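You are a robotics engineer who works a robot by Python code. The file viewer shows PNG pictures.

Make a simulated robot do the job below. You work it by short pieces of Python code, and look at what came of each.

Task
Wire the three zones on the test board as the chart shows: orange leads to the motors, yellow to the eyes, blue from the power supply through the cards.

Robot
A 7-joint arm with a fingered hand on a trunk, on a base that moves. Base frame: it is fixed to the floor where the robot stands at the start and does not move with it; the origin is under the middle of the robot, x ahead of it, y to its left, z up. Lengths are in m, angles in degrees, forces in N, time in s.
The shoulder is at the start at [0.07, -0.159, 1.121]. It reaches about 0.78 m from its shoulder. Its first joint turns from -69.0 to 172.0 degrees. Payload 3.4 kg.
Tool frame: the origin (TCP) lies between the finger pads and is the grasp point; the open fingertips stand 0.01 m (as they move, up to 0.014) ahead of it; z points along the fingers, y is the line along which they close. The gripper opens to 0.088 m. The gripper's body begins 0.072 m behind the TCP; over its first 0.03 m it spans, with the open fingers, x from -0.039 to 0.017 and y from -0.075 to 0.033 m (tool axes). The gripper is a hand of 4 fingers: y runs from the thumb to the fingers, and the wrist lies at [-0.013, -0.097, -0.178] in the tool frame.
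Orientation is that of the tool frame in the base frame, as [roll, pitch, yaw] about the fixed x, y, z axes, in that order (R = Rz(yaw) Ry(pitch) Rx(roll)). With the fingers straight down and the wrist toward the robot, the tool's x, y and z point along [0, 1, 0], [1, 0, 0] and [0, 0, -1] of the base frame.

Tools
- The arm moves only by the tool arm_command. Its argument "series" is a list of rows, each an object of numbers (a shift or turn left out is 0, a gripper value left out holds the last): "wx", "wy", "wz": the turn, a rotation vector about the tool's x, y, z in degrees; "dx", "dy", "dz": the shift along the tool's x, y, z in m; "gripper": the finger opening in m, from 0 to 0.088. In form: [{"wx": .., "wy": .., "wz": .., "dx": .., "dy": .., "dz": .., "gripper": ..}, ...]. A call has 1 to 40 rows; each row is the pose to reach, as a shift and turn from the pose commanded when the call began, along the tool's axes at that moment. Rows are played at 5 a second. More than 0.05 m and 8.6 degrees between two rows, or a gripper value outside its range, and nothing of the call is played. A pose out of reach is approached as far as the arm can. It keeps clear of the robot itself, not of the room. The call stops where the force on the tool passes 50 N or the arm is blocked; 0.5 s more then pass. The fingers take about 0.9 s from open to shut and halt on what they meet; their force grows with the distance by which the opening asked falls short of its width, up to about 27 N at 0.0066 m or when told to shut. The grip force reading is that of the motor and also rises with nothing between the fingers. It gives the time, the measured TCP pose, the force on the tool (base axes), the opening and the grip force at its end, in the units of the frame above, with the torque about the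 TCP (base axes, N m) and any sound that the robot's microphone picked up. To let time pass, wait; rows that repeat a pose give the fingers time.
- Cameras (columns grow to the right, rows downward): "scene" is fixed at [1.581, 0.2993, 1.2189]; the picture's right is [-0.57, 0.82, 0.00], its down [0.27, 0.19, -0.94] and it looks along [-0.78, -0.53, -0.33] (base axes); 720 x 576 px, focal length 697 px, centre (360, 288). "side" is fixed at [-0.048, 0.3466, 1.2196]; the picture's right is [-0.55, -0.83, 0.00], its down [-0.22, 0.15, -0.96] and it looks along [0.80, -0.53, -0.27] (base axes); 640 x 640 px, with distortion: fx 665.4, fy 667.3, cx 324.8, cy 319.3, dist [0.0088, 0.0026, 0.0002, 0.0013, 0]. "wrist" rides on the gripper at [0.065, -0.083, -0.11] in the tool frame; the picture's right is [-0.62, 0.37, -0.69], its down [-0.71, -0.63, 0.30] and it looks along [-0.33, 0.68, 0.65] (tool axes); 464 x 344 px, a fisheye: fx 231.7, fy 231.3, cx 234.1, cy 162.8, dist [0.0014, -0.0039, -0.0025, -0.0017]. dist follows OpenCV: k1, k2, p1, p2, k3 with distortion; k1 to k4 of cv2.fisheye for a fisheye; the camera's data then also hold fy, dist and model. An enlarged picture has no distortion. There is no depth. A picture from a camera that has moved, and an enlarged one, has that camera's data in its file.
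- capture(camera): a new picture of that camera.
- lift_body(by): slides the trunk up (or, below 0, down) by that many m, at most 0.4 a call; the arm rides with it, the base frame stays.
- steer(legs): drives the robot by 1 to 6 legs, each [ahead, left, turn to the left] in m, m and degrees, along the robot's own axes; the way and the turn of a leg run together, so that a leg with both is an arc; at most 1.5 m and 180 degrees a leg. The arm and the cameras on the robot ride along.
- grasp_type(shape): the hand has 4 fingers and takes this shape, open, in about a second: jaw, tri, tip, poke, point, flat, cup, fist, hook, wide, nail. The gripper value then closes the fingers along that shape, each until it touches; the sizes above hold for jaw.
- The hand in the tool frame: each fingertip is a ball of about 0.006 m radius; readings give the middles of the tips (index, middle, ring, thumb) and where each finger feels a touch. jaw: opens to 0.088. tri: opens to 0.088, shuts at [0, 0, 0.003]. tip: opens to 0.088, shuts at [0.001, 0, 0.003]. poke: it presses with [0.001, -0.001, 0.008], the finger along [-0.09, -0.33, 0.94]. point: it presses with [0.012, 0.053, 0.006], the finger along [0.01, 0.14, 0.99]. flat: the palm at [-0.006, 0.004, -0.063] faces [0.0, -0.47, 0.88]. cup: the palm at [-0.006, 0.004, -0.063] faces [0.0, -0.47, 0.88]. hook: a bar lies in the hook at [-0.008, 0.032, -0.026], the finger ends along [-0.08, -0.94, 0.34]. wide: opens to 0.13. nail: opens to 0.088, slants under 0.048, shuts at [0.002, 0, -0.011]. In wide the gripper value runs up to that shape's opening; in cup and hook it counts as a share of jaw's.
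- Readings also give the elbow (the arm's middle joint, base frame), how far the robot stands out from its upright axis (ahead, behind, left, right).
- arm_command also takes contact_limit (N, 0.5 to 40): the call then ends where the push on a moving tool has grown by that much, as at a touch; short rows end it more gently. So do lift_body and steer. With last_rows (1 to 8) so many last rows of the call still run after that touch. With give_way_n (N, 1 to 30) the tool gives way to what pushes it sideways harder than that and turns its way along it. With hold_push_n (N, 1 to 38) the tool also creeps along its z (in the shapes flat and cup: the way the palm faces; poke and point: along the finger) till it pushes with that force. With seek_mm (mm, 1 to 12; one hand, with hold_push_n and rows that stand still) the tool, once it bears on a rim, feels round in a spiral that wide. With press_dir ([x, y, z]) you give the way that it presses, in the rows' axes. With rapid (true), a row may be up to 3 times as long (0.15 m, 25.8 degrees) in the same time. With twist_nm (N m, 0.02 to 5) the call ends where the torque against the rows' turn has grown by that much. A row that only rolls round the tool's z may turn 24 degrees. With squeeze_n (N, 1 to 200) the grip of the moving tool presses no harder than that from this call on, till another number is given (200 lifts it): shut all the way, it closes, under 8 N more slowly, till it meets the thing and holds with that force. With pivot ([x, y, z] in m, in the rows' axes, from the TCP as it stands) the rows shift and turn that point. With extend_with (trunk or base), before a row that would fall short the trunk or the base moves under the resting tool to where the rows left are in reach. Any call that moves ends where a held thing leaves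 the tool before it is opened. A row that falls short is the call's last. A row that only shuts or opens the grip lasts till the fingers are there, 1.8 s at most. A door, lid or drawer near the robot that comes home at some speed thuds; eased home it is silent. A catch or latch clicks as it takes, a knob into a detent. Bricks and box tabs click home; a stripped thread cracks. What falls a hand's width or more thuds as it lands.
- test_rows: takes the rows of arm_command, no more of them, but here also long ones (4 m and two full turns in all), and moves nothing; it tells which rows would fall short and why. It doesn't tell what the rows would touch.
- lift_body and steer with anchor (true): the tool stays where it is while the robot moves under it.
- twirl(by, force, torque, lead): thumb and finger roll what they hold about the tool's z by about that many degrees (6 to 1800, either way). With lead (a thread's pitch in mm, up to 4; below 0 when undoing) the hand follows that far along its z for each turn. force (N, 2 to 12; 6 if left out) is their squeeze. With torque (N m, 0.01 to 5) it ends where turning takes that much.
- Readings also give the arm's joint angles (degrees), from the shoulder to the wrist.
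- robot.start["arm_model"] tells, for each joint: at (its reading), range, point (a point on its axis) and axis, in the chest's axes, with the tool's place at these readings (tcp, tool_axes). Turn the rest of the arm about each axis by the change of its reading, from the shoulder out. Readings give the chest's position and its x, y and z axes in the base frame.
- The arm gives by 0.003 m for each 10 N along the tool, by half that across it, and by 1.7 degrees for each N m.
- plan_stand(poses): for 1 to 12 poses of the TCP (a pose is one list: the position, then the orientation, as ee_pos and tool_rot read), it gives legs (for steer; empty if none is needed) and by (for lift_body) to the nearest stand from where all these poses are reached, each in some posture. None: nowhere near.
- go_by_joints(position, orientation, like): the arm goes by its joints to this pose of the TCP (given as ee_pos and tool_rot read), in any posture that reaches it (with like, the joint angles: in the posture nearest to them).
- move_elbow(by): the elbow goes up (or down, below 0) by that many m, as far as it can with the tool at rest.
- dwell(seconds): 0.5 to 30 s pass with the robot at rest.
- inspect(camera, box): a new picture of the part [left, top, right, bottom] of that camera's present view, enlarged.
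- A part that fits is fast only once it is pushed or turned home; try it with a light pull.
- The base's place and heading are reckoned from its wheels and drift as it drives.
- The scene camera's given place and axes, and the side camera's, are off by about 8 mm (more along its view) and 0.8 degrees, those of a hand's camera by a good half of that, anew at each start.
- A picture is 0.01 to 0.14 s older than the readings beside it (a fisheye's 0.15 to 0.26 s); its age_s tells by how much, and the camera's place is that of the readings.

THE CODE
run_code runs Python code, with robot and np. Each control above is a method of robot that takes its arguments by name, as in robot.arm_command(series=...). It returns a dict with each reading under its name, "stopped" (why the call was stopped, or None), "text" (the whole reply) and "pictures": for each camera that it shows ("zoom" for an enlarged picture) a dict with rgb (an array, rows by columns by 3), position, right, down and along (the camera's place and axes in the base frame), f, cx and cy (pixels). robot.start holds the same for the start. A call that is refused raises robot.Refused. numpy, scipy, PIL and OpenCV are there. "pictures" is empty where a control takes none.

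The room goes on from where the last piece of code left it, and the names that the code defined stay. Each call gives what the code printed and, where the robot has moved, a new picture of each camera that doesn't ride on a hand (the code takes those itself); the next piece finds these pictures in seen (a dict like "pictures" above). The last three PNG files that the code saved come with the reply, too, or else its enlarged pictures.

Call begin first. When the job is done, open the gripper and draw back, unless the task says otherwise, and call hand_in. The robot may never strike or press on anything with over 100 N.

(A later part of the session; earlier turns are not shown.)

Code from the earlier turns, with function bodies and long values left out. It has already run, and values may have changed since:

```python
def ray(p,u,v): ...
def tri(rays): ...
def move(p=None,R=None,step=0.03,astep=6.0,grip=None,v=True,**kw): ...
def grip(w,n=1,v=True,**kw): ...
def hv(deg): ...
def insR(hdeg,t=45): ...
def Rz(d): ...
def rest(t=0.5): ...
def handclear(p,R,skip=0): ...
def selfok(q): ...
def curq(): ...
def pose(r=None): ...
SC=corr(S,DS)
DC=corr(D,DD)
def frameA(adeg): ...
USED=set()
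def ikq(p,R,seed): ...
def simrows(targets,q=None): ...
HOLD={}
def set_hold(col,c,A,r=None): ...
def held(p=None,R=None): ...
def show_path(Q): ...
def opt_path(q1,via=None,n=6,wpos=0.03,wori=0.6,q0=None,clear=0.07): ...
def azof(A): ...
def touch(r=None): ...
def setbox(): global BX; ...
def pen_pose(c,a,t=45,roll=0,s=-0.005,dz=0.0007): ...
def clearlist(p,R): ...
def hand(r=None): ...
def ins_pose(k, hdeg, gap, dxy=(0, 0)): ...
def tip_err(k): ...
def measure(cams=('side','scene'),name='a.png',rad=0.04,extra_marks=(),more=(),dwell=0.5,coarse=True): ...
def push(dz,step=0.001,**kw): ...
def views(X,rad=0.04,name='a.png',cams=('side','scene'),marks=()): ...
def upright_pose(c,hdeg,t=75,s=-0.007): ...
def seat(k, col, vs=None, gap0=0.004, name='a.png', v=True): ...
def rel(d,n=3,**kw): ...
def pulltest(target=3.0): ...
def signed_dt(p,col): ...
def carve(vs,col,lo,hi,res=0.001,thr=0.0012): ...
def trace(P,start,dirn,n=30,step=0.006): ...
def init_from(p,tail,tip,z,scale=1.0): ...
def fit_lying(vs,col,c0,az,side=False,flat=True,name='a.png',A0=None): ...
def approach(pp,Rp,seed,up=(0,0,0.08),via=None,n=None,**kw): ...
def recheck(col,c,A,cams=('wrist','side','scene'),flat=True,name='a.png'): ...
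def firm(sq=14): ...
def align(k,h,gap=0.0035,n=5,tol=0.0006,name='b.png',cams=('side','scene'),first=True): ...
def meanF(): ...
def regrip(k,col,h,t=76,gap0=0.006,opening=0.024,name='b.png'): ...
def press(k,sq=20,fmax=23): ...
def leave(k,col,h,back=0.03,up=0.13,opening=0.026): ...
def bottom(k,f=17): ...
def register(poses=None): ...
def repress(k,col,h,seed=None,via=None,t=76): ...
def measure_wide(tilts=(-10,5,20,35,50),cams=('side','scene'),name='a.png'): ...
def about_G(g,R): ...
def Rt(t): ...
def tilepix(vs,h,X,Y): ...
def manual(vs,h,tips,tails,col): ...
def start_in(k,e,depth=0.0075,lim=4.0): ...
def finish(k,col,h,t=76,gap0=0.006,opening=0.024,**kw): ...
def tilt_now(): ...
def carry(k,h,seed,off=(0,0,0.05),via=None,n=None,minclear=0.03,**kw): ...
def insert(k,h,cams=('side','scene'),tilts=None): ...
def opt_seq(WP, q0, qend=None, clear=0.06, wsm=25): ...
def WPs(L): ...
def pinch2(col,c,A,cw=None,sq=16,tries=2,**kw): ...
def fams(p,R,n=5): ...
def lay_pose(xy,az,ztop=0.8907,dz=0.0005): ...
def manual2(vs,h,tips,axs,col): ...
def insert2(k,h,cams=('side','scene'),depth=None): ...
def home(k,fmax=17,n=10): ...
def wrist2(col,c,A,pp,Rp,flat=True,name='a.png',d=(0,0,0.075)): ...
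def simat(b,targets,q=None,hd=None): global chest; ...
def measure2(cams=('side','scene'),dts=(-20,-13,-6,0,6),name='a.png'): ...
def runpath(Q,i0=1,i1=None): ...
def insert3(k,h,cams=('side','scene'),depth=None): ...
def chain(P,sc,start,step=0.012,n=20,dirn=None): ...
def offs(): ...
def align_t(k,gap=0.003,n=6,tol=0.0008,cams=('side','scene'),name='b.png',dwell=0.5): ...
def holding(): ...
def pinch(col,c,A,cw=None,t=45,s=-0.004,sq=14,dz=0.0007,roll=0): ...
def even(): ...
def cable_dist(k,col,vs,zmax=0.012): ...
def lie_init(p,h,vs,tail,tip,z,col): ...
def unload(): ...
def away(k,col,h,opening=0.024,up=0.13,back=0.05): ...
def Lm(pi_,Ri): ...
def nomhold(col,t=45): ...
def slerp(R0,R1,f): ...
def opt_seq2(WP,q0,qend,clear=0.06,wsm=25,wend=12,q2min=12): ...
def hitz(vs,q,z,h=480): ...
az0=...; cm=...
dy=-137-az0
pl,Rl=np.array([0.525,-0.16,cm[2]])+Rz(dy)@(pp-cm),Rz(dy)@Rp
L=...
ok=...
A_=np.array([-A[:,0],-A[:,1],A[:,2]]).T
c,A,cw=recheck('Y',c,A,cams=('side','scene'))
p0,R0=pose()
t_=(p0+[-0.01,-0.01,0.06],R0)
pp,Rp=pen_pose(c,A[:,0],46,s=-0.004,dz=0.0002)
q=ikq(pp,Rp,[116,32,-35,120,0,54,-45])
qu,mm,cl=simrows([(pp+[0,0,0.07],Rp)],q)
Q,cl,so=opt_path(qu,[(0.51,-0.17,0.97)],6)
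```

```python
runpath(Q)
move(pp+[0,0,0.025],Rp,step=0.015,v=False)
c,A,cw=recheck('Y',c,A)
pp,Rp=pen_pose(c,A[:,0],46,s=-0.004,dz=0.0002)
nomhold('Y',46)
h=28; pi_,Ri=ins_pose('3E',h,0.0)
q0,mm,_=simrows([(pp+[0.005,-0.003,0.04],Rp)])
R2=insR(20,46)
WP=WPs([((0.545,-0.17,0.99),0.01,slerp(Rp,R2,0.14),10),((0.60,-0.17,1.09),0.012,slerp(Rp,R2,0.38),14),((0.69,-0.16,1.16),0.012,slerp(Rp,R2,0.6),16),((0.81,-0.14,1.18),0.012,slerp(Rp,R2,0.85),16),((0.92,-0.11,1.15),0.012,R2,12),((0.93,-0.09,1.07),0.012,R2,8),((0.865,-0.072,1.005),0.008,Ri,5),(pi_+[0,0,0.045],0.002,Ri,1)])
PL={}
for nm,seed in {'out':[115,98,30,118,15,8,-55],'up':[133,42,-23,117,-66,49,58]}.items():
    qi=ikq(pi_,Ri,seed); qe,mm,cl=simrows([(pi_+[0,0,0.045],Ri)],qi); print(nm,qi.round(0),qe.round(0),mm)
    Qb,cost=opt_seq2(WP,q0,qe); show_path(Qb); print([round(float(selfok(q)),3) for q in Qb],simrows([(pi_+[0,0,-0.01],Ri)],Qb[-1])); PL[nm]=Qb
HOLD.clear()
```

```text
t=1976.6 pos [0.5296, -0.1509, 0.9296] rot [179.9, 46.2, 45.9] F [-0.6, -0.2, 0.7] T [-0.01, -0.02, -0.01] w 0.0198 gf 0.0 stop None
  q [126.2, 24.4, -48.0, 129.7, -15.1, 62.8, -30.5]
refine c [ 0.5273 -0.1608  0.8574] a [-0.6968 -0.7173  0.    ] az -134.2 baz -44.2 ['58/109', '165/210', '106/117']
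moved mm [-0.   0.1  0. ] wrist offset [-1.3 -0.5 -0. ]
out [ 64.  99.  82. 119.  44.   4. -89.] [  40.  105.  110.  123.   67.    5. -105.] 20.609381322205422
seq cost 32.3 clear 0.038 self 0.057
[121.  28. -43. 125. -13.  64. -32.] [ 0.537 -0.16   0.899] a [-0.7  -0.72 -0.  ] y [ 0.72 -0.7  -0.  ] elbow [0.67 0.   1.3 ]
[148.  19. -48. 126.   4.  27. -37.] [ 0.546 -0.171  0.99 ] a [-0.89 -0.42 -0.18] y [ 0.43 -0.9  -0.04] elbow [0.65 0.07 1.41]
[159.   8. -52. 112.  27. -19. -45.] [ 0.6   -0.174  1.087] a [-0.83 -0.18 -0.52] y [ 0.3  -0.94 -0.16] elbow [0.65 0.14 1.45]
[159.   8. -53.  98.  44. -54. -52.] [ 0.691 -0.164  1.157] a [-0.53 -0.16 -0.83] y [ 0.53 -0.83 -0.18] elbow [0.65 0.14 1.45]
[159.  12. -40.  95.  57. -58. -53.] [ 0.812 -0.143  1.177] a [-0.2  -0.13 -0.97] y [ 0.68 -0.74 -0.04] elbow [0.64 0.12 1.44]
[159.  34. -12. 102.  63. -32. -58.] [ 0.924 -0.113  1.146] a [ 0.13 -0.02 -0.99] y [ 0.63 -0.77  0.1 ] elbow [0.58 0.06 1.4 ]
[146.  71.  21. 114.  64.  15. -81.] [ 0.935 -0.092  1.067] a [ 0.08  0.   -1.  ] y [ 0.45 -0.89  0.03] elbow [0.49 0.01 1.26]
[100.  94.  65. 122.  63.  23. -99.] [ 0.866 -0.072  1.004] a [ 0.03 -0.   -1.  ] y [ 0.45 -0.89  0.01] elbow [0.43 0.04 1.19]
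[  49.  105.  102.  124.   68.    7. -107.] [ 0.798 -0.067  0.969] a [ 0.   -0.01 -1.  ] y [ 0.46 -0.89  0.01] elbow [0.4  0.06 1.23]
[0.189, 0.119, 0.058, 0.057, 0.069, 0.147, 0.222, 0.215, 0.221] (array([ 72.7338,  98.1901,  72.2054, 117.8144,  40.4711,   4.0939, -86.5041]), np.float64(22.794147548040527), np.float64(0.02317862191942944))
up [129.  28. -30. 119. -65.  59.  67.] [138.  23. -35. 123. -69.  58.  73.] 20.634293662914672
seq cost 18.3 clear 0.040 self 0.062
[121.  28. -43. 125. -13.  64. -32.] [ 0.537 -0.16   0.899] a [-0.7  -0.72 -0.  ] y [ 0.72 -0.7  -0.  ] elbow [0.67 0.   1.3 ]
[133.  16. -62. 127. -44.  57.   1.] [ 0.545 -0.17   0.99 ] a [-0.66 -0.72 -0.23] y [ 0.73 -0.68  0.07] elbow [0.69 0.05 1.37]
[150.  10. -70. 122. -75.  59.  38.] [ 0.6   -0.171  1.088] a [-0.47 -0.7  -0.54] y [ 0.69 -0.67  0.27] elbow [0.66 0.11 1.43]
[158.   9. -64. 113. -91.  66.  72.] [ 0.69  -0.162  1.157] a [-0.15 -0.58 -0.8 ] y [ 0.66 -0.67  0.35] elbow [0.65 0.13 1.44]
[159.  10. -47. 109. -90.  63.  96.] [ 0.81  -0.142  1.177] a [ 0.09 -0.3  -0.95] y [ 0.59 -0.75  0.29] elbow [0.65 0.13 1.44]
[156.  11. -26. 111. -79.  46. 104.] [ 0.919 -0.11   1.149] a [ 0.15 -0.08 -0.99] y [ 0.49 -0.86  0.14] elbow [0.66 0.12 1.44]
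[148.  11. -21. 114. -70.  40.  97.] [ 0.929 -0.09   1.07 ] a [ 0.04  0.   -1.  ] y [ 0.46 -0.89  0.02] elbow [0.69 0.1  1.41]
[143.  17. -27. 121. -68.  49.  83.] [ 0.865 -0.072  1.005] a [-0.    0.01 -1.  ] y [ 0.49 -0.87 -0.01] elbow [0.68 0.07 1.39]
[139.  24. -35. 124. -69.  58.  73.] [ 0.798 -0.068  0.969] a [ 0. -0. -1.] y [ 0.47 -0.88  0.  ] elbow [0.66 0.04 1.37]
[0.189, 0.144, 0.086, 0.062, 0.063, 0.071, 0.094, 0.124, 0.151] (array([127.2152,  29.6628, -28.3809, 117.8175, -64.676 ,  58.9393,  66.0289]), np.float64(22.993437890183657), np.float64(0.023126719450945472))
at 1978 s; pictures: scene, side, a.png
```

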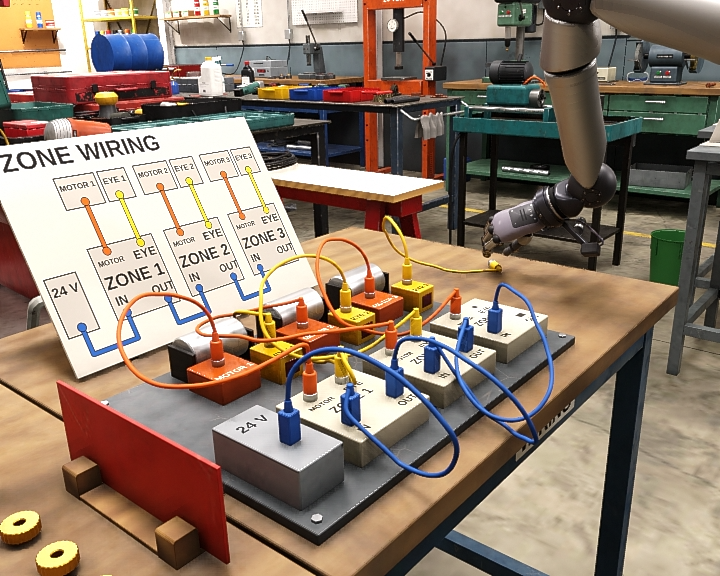

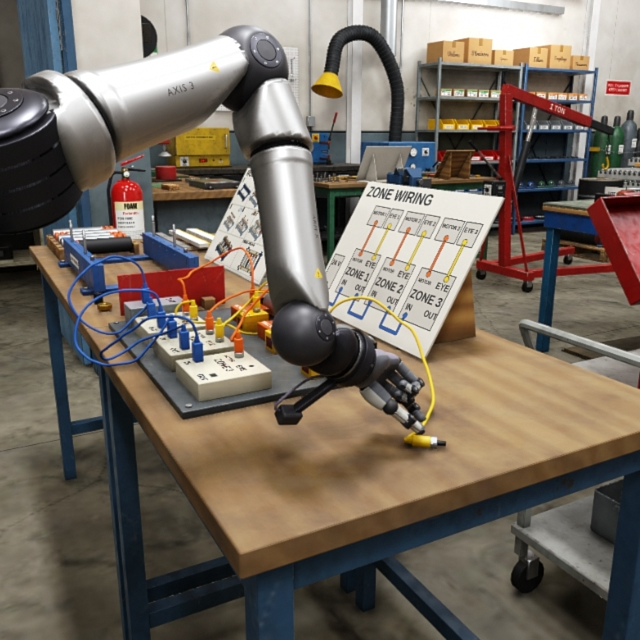

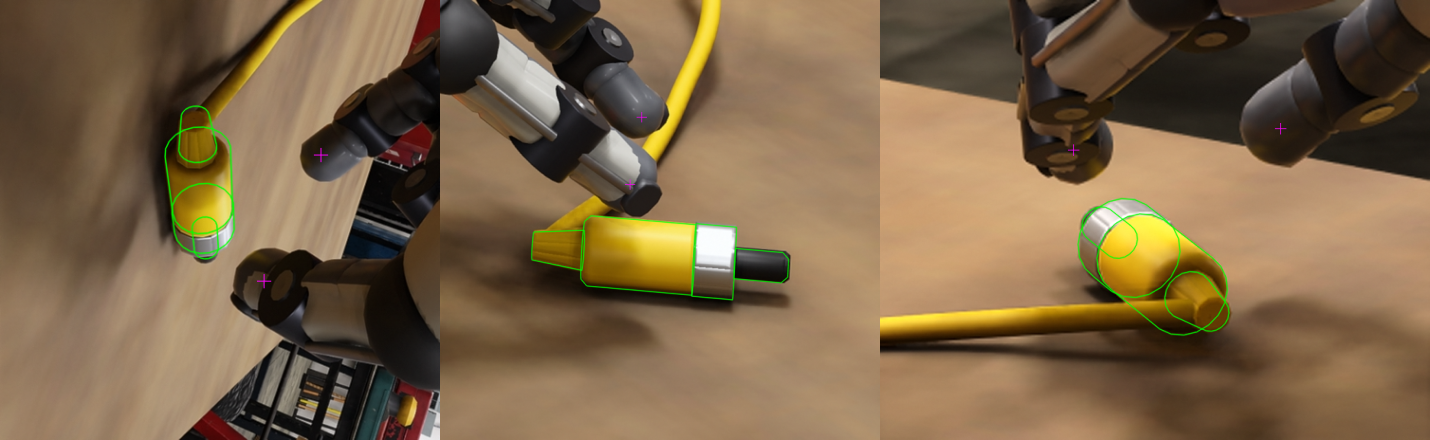

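```python
Qb=PL['up']
for i in range(3):
    pp,Rp=pinch2('Y',c,A,(c+cw)/2,t=46,s=-0.004,sq=15,dz=0.0002,tries=1)
    print(even(), pose()[0]-pp, offs())
    if even(): break
    grip(0.022,n=3,v=False); move(pp+[0,0,0.02],Rp,step=0.01,v=False)
    c,A,cw=recheck('Y',c,A)
if even():
    move(pp+[0.001,0,0.01],Rp,step=0.004,v=False); hand()
    move(pp+[0.005,-0.003,0.04],Rp,step=0.012,v=False); hand()
    if holding(): measure2(); print(offs())
```

```text
at pinch: err mm [ 0.6 -1.1 -0.3] F [-0.9, 0.2, -0.2] None ['touch: [[0.003, 0.0187, 0.0112], -, -, -]']
z 0.8586 F [-0.12, 0.03, 0.11] gf 0.2 tips [[0.6, 16.9, 4.0], [0.3, -17.7, 2.9]] 
   err mm [ 0.9 -0.8 -0.7] []
   w 0.0067 gf 14.9 idx [1.7 9.1 3.7] thb [ -1.9 -11.4   1.9] ['touch: [[0.0011, 0.0071, 0.005], -, -, [-0.0012, -0.0069, 0.0022]]']
in hand c [-3.6 -0.4  7. ] tilt 45.9 skew -0.1 b [-0.001  1.     0.003]
False [0.0011 0.0013 0.0004] 0.6
refine c [ 0.5279 -0.1608  0.8574] a [-0.6747 -0.7381  0.    ] az -132.4 baz -42.4 ['53/105', '159/194', '107/122']
moved mm [ 0.6  0.1 -0. ] wrist offset [-0.9  0.  -0.2]
at pinch: err mm [-2.1  1.9  0.3] F [-0.1, -0.6, -0.2] None []
z 0.8582 F [-0.27, 0.25, 1.63] gf 0.1 tips [[-0.8, 17.5, 2.6], [0.4, -18.0, 1.0]] 
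   err mm [ 1.  -1.3 -1.1] ['touch: [[0.0018, 0.0185, 0.0099], -, -, [0.0029, -0.0216, 0.0098]]']
   w 0.0089 gf 15.2 idx [1.3 9.8 4.7] thb [  0.2 -11.3   1.3] ['touch: [[0.0013, 0.0069, 0.0053], -, -, [-0.0007, -0.0066, 0.0016]]']
in hand c [-3.4 -3.1  7. ] tilt 46.2 skew 0.0 b [0.003 1.    0.002]
True [ 0.003  -0.0005  0.0004] 0.6
   w 0.0082 gf 6.6 idx [-0.2  9.5  5. ] thb [ -0.7 -12.3   3. ] ['touch: [[-0.0002, 0.0066, 0.0038], -, -, [-0.0006, -0.0067, 0.0023]]']
   w 0.0082 gf 6.7 idx [-0.2  9.5  5. ] thb [ -0.7 -12.3   3. ] ['touch: [[0.0002, 0.0066, 0.0038], -, -, [0.0008, -0.0071, 0.002]]']
[69, 90, 131, 105, 82, 68]
refine c [ 0.5312 -0.1649  0.8987] a [-0.6638 -0.7467  0.0425] az -131.6 baz -41.6 ['128/131', '16/20']
in hand c [-3.1 -0.3  5.4] tilt 43.7 skew 0.8 b [ 0.012  1.    -0.006]
   w 0.0082 gf 7.1 idx [-0.2  9.5  5. ] thb [ -0.7 -12.3   3. ] ['touch: [[0.0002, 0.0071, 0.0041], -, -, [-0.0002, -0.0071, 0.0019]]']
0.0
at 1994 s; pictures: scene, side, a.png
```

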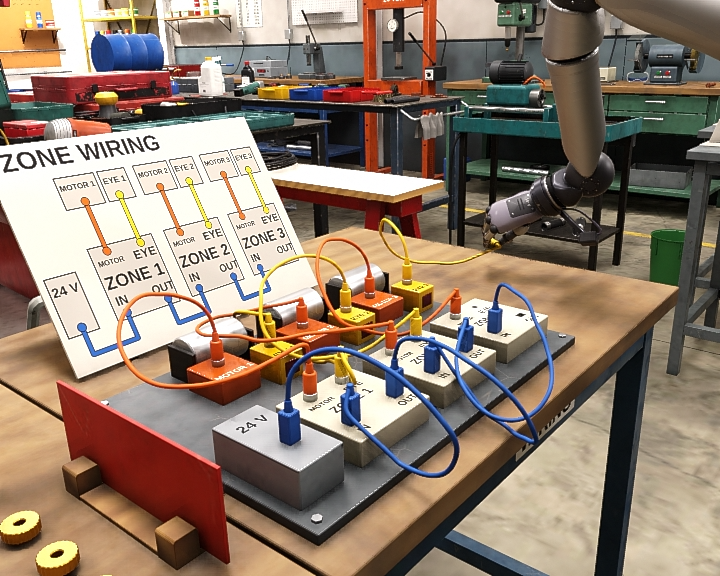

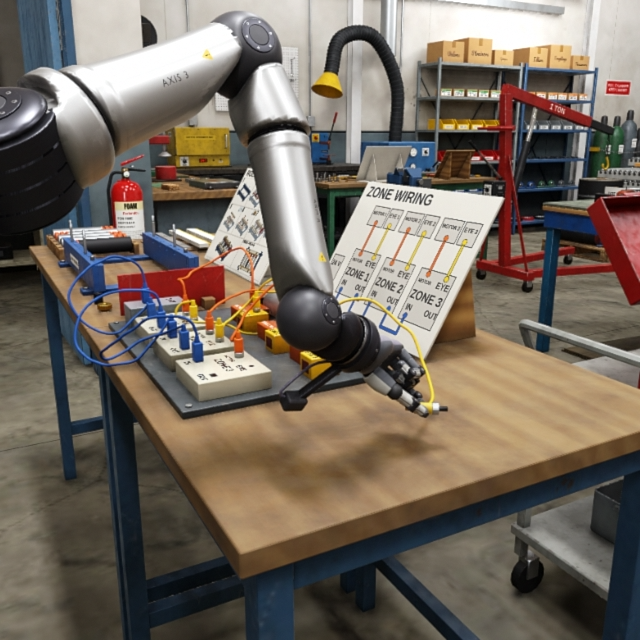

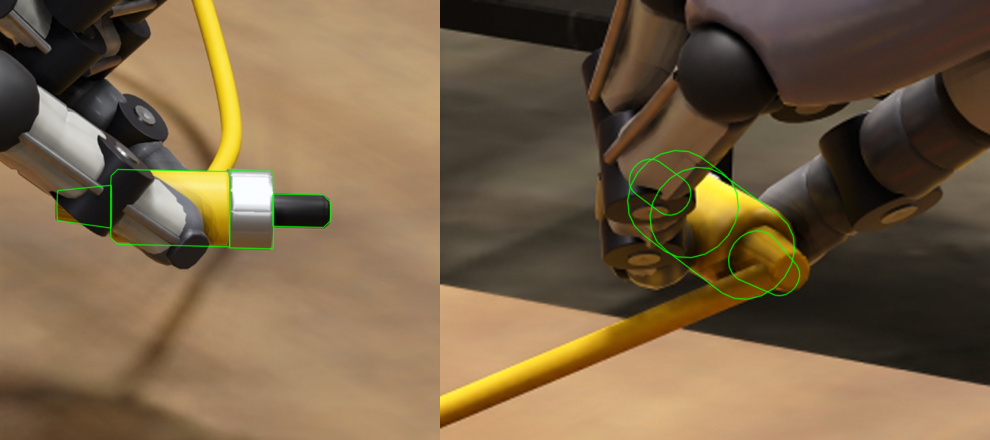

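```python
runpath(Qb,1,3); hand()
if holding(): runpath(Qb,3,7); hand()
```

```text
t=1997.0 pos [0.5953, -0.1669, 1.0883] rot [164.0, 11.9, 43.2] F [-0.3, -0.5, 0.5] T [-0.01, 0.0, -0.01] w 0.0083 gf 6.9 stop None
  q [149.7, 9.4, -70.2, 122.7, -74.3, 59.7, 38.4]
   w 0.0083 gf 6.9 idx [ 0.6 10.   4.1] thb [  0.9 -12.1   2.2] ['touch: [[0.0003, 0.0074, 0.0039], -, -, [0.0004, -0.0078, 0.0022]]']
t=2002.1 pos [0.9264, -0.0828, 1.071] rot [178.5, -46.0, 29.2] F [-0.4, -0.3, -0.7] T [-0.01, -0.01, 0.02] w 0.0021 gf 7.0 stop None
  q [148.0, 10.7, -21.0, 113.9, -69.6, 40.4, 97.3]
   w 0.0021 gf 7.0 idx [1.2 9.4 3.8] thb [ -0.9 -11.7   2.7] ['touch: [[0.001, 0.007, 0.0043], -, -, [-0.0002, -0.0068, 0.0033]]']
at 2002 s; pictures: scene, side
```

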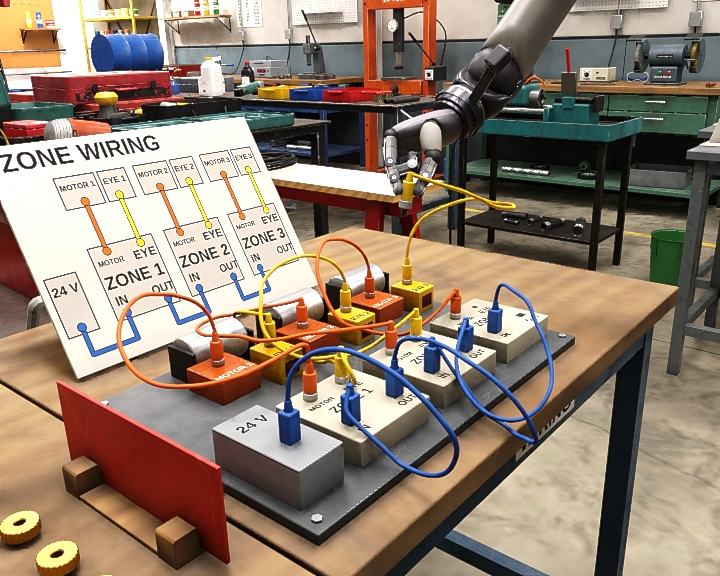

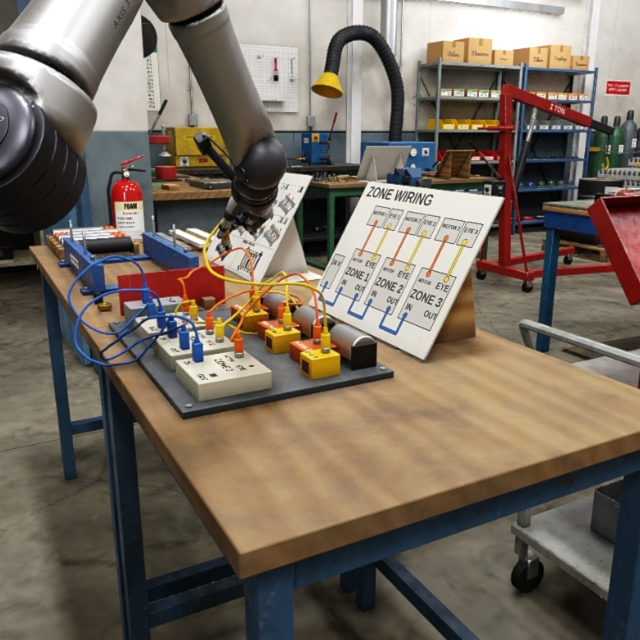

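```python
def tri2(ps,pc):
    X,e=tri([ray(DC,*ps),ray(SC,*pc)]); return X.round(3),np.round(max(e),4)
print(tri2((205,255),(515,207)))
p0,R0=pose()
L=[(np.array([0.96,-0.16,1.09]),insR(28,46)),(np.array([0.96,-0.24,1.08]),insR(28,46))]
print(simrows(L))
for p_,R_ in L: move(p_,R_,step=0.015,v=False)
rest(1.0); hand()
```

```text
(array([ 0.83 , -0.01 ,  1.047]), np.float64(0.0093))
(array([125.1277,  16.848 , -24.4793,  66.041 , -97.5397,  45.6608, 136.3816]), np.float64(23.993678576444694), np.float64(0.13890547394763528))
   w 0.0020 gf 6.9 idx [1.6 9.  5. ] thb [ -1.2 -11.7   2.8] ['touch: [[0.0012, 0.0056, 0.0041], -, -, [0.0002, -0.0082, 0.0028]]']
at 2007 s; pictures: scene, side
```

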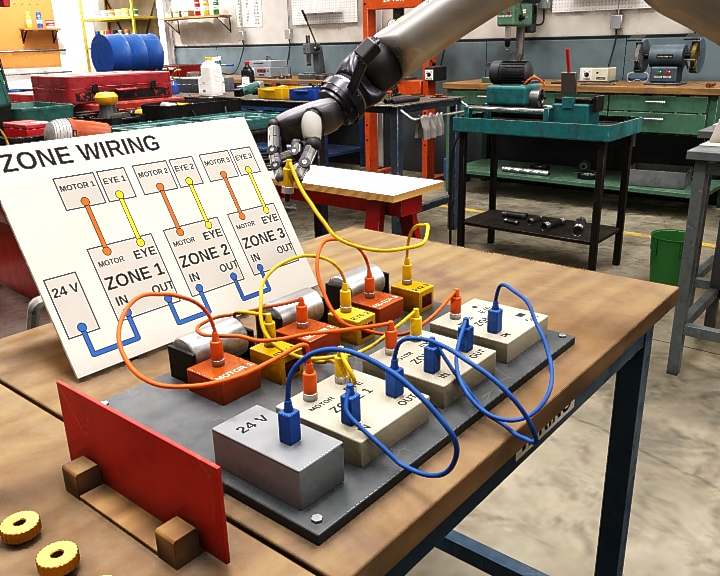

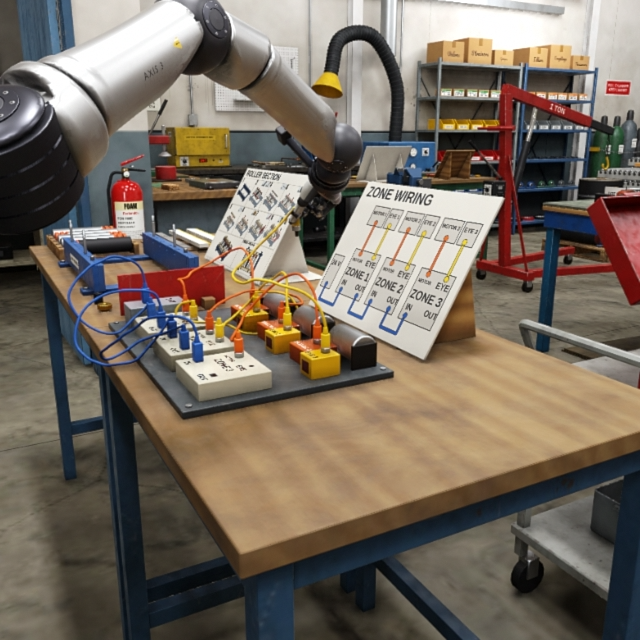

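```python
L=[(np.array([0.86,-0.23,1.11]),insR(28,46)),(np.array([0.78,-0.19,1.12]),insR(28,46)),(np.array([0.77,-0.13,1.09]),insR(28,46))]
q=curq()
for t_ in L:
    q,mm,cl=simrows([t_],q); print(q.round(0),int(mm),round(selfok(q),3))
for p_,R_ in L[:2]: move(p_,R_,step=0.015,v=False)
hand(); print(curq())
```

```text
[ 139.   21.  -34.   81. -100.   53.  128.] 30 0.144
[ 152.   22.  -44.   96. -103.   56.  118.] 17 0.123
[159.  21. -45. 113. -98.  52. 104.] 11 0.108
   w 0.0020 gf 7.0 idx [1.6 9.  5. ] thb [ -1.2 -11.7   2.8] ['touch: [[0.0004, 0.0061, 0.0044], -, -, [-0.0001, -0.008, 0.0031]]']
[ 152.2   21.6  -44.4   96.5 -103.2   56.3  119.1]
at 2011 s; pictures: scene, side
```

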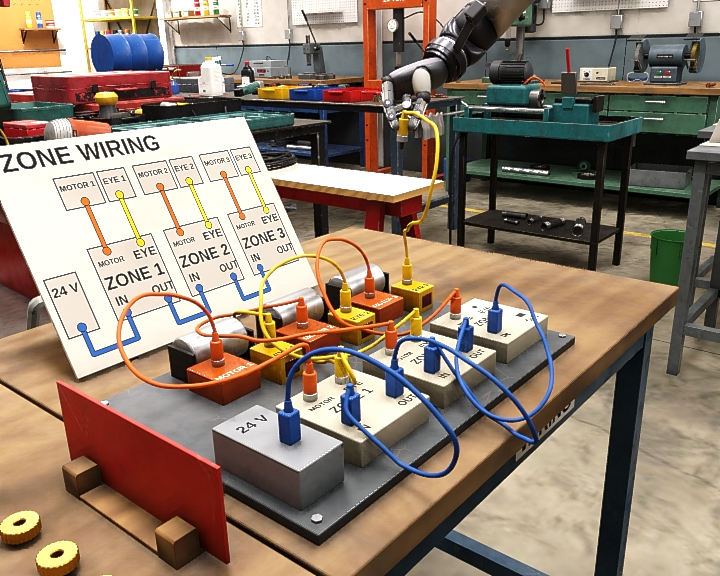

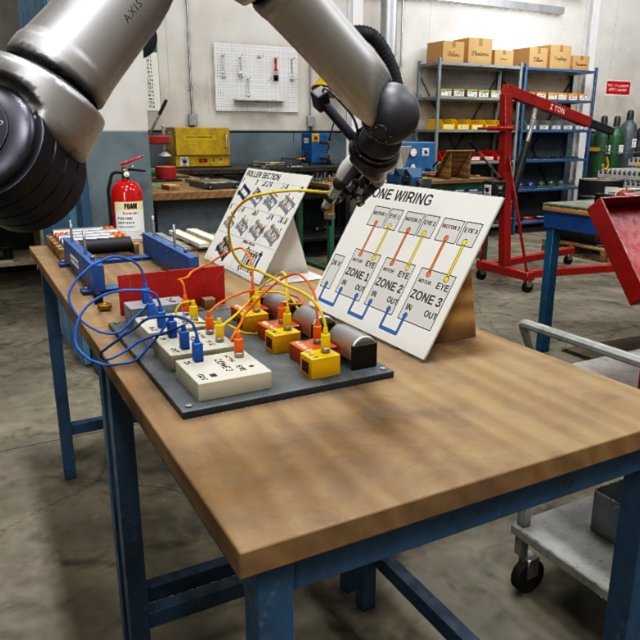

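```python
L=[(np.array([0.745,-0.14,1.08]),insR(28,46)),(np.array([0.755,-0.095,1.03]),insR(28,46))]
q=curq(); ok=True
for t_ in L+[(pi_+[0,0,0.045],Ri)]:
    q,mm,cl=simrows([t_],q); print(q.round(0),int(mm),round(selfok(q),3)); ok&=mm>5
if ok:
    for p_,R_ in L: move(p_,R_,step=0.015,v=False)
hand(); print(curq())
```

```text
[ 158.   25.  -48.  111. -101.   54.  103.] 12 0.123
[158.  29. -45. 121. -91.  49.  87.] 11 0.139
[149.  38. -32. 124. -74.  42.  66.] 14 0.174
   w 0.0020 gf 6.9 idx [1.6 9.  5. ] thb [ -1.2 -11.7   2.8] ['touch: [[0.0007, 0.0065, 0.0042], -, -, [-0.0003, -0.008, 0.0032]]']
[153.6  24.7 -46.5 121.2 -88.2  54.9  86.9]
at 2017 s; pictures: scene, side
```

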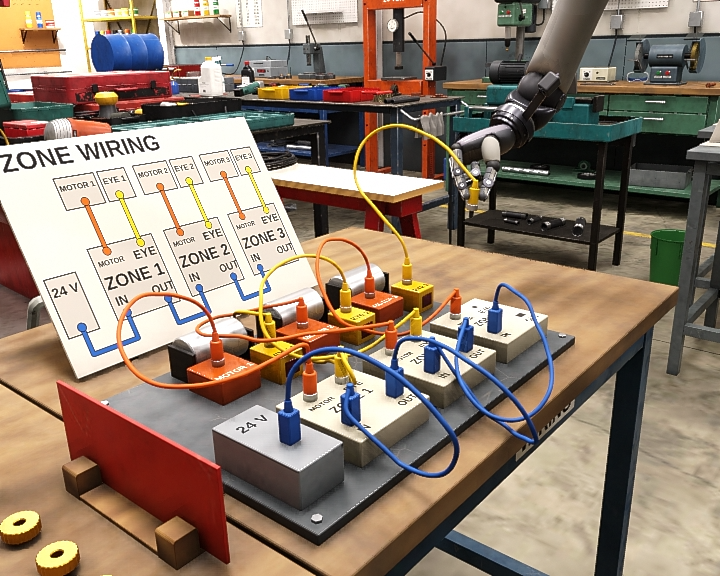

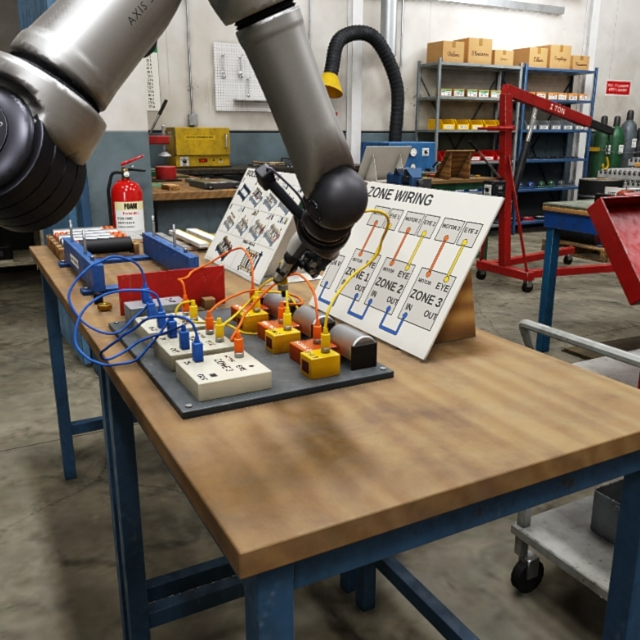

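```python
move(pi_+[0,0,0.04],Ri,step=0.015,v=False); hand(); print(curq())
if holding():
    c,A=measure2(dts=(-20,-10,0,10)); print(offs(),tilt_now()); tip_err('3E')
```

```text
w 0.0020 gf 6.9 idx [1.6 9.  5. ] thb [ -1.2 -11.7   2.8] ['touch: [[0.0009, 0.0062, 0.0039], -, -, [0.0, -0.0079, 0.0024]]']
[142.1  31.1 -31.9 123.  -70.3  50.4  68.4]
[118, 184, 236, 183, 230, 180, 101, 187]
refine c [ 0.8034 -0.0683  0.9547] a [ 0.0252 -0.0892 -0.9957] az -74.3 baz -61.6 ['109/113', '122/133']
in hand c [-2.9  1.2  5.8] tilt 44.6 skew 5.1 b [ 0.072  0.996 -0.052]
   w 0.0020 gf 7.1 idx [1.6 9.  5. ] thb [ -1.2 -11.7   2.8] ['touch: [[0.0006, 0.0051, 0.0047], -, -, [-0.0003, -0.0075, 0.0032]]']
0.3 44.60766181446524
tip-socket mm [ 2.7 -4.5 38.6] lean deg [ 1.4 -5.1]
at 2019 s; pictures: scene, side, a.png
```

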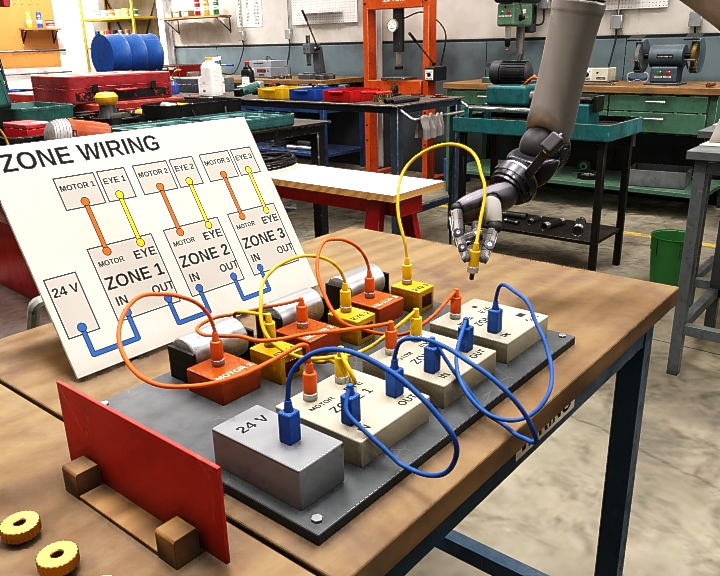

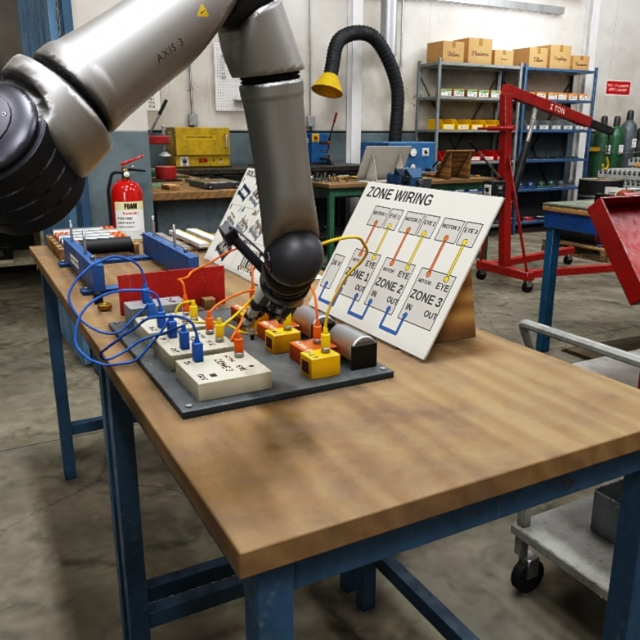

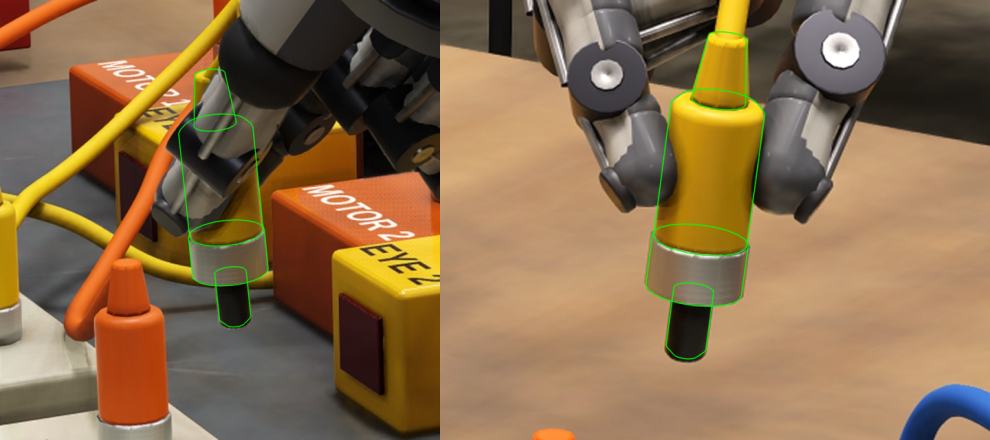

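```python
pi_,Ri=ins_pose('3E',28,0.022); move(pi_,Ri,step=0.012,astep=4,v=False); hand()
gap=insert3('3E',28); print(gap)
```

```text
w 0.0020 gf 6.5 idx [1.6 9.  5. ] thb [ -1.2 -11.7   2.8] ['touch: [[0.0008, 0.0068, 0.0034], -, -, [0.0004, -0.008, 0.0029]]']
hand clearance at depth (np.float64(0.02336874749563611), 11)
5 ['107/115', '132/135'] tip-socket mm [ 0.1  0.5 12.9] lean deg [-0.2  0.1] 
5 ['105/107', '127/136'] -0.2 tip-socket mm [0.6 0.6 7. ] lean deg [0.1 0.3] 
5 ['108/108', '132/133'] 1.5 tip-socket mm [-0.5  0.4  5.3] lean deg [0.  0.1] 
5 ['105/114', '128/131'] 0.7 tip-socket mm [-0.  -0.   3.4] lean deg [-0.1  0.1] 
in hand c [-2.7 -0.   6.1] tilt 44.4 skew 5.1 b [ 0.073  0.996 -0.053]
   w 0.0020 gf 6.8 idx [1.6 9.  5. ] thb [ -1.2 -11.7   2.8] ['touch: [[0.0003, 0.0057, 0.0041], -, -, [0.001, -0.0087, 0.0036]]']
dz -6.0 F [-0.3, -1.1, 2.1] stop None
   w 0.0017 gf 12.4 idx [2.  9.2 5.3] thb [  0.1 -11.8   3.7] ['touch: [[0.0025, 0.0062, 0.004], -, -, [0.0007, -0.0078, 0.0033]]']
z 0.9173 F [-0.63, -0.2, 4.11] gf 15.2 tips [[2.1, 8.8, 3.6], [-2.0, -11.4, 3.0]] 
z 0.9156 F [-0.25, 0.02, 5.53] gf 15.3 tips [[2.1, 8.8, 3.6], [-2.0, -11.4, 3.0]] 
estimated depth mm 6.8
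seat 3E gap mm [-0.1  0.3  5.5] lean [-1.3 -1.6] score 210
0.00546281978821006
at 2030 s; pictures: scene, side, b.png, a.png
```

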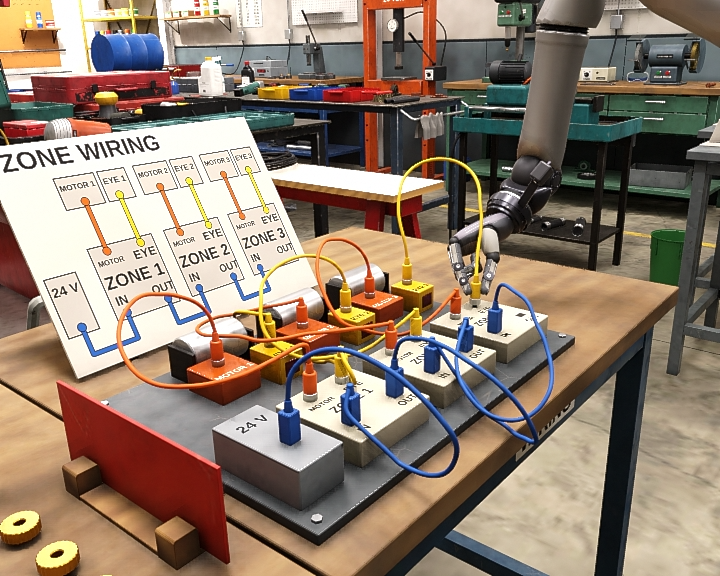

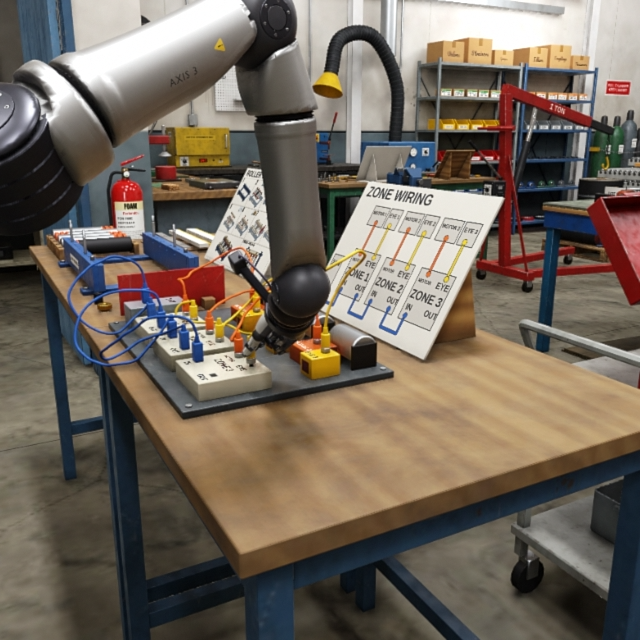

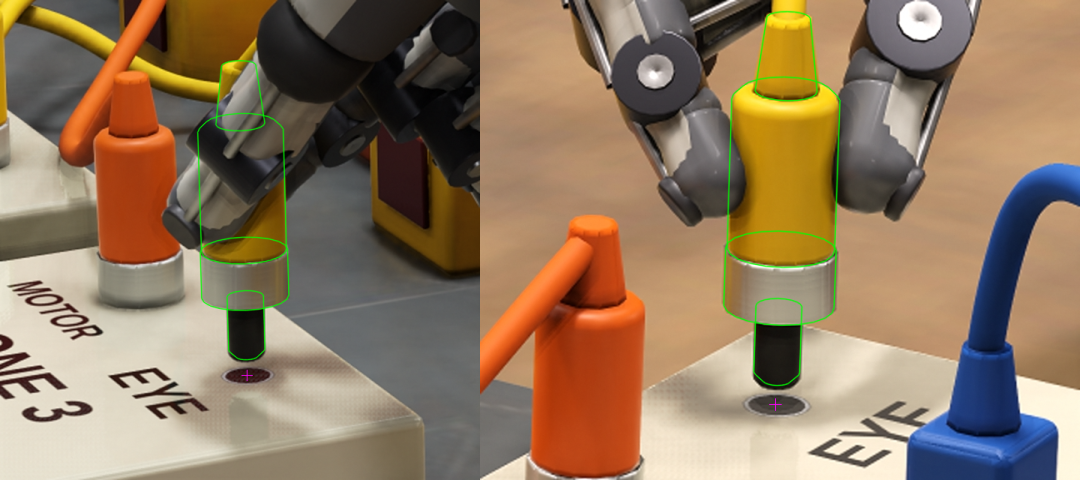

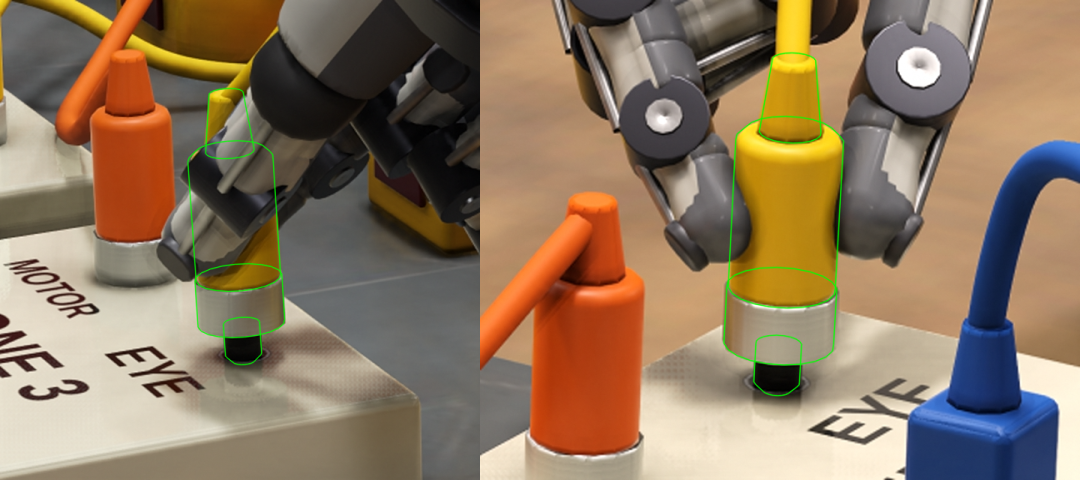

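```python
grip(0.0,n=2,squeeze_n=20,v=False); hand()
sn=home('3E'); print(sn); hand()
c,A,gap=seat('3E','Y',gap0=0.001)
```

```text
w 0.0016 gf 20.6 idx [0.4 8.6 3.4] thb [ -2.  -11.4   3. ] ['touch: [[0.0015, 0.0063, 0.0046], -, -, [-0.0003, -0.0077, 0.0033]]']
z 0.9154 F [1.2, -1.19, 7.45] gf 20.0 tips [[0.4, 8.6, 3.4], [-2.0, -11.4, 3.0]] 
z 0.9149 F [1.17, -1.14, 9.43] gf 20.3 tips [[0.4, 8.6, 3.4], [-0.3, -12.2, 3.1]] 
z 0.9137 F [0.15, -0.89, 11.01] gf 20.1 tips [[0.4, 8.6, 3.4], [1.1, -12.4, 3.1]] 
z 0.9118 F [0.35, -1.17, 9.12] gf 20.1 tips [[0.4, 8.6, 3.4], [1.1, -12.4, 3.1]] ['heard: snap']
z 0.9098 F [-0.78, -1.98, 10.68] gf 20.6 tips [[0.4, 8.6, 3.4], [1.1, -12.4, 3.1]] 
z 0.9093 F [0.12, -2.12, 14.35] gf 20.4 tips [[0.4, 8.6, 3.4], [1.1, -12.4, 3.1]] 
True
   w 0.0015 gf 20.4 idx [0.4 8.6 3.4] thb [  1.1 -12.4   3.1] ['touch: [[0.0009, 0.0058, 0.0036], -, -, [0.0007, -0.0094, 0.003]]']
seat 3E gap mm [ 0.   0.  -0.4] lean [-1.3  0. ] score 200
at 2037 s; pictures: scene, side, a.png
```

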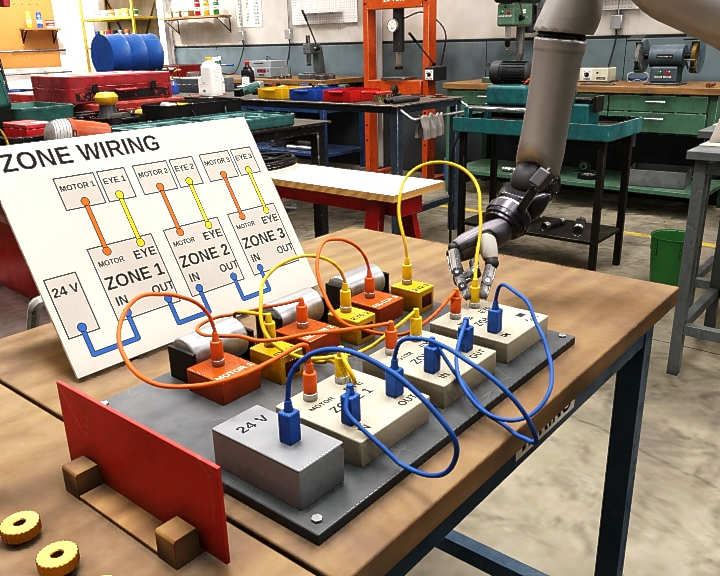

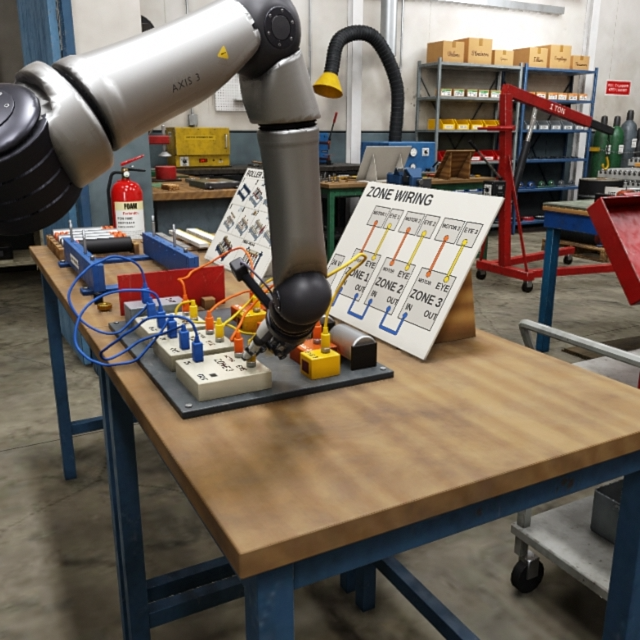

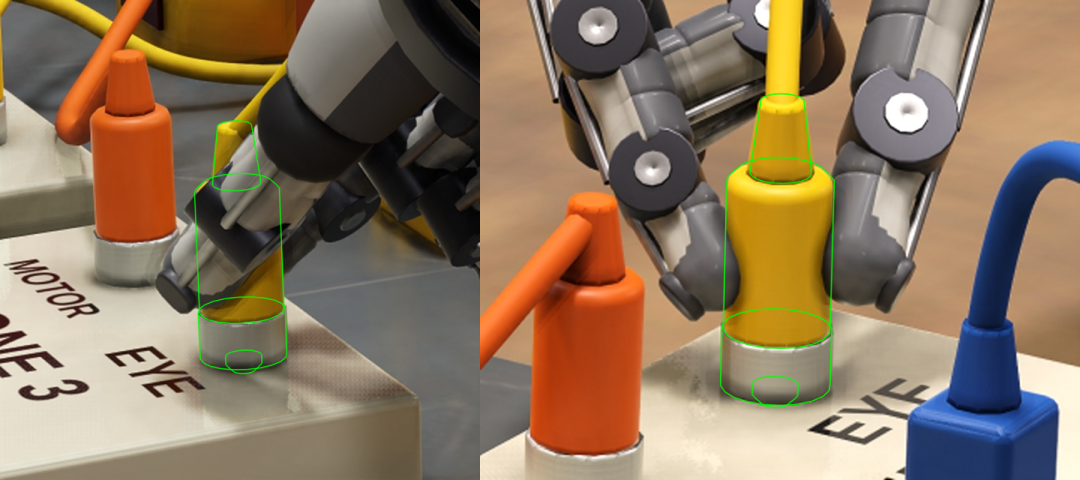

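```python
unload(); grip(0.024,n=2,v=False); p0,R0=pose()
L=[(p0-hv(28)*0.03+[0,0,0.008],R0),(p0+[-0.10,-0.02,0.02],R0),(p0+[-0.24,0.0,0.03],R0)]
q=curq()
for t_ in L:
    q,mm,cl=simrows([t_],q); print(q.round(0),int(mm),round(cl,3),handclear(*t_))
for p_,R_ in L[:2]:
    r=move(p_,R_,step=0.005,contact_limit=3,v=False); print(r['stopped'],r['contact_force'],touch())
    if r['stopped']: break
USED.add('3E'); setbox(); HOLD.clear()
```

```text
z 0.9100 F [0.16, -0.98, 8.74] gf 20.0 tips [[0.4, 8.6, 3.4], [1.1, -12.4, 3.1]] 
z 0.9093 F [0.95, -0.98, 3.17] gf 20.4 tips [[0.4, 8.6, 3.4], [-0.1, -12.0, 3.0]] 
[133.  37. -31. 113. -79.  51.  76.] 29 0.026 (np.float64(0.019850804666454863), 0)
[137.  40. -45. 112. -89.  60.  80.] 30 0.042 (np.float64(0.06611897859931963), 0)
[ 139.   49.  -67.  104. -101.   78.   79.] 31 0.076 (np.float64(0.07925457187705731), 0)
None [-0.1, -0.5, 0.0] []
None [-0.1, 0.6, -0.7] []
at 2045 s; pictures: scene, side
```

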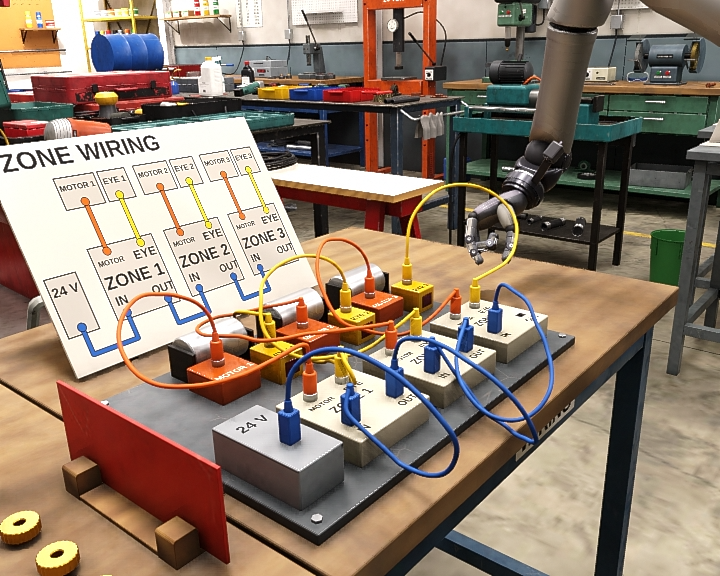

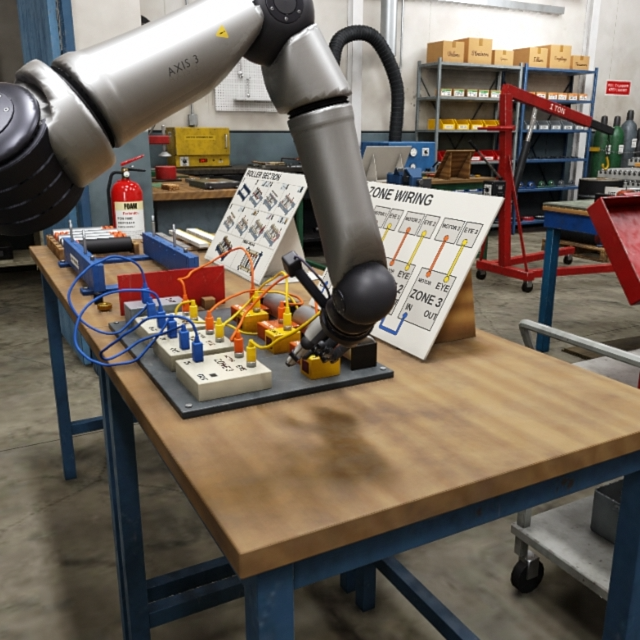

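```python
r=move(L[2][0],L[2][1],step=0.005,contact_limit=3,v=False); print(r['stopped'],r['contact_force'],touch()); rest(1.5); print(touch())
```

```text
None [0.4, 0.7, 1.3] []
[]
at 2053 s; pictures: scene, side
```

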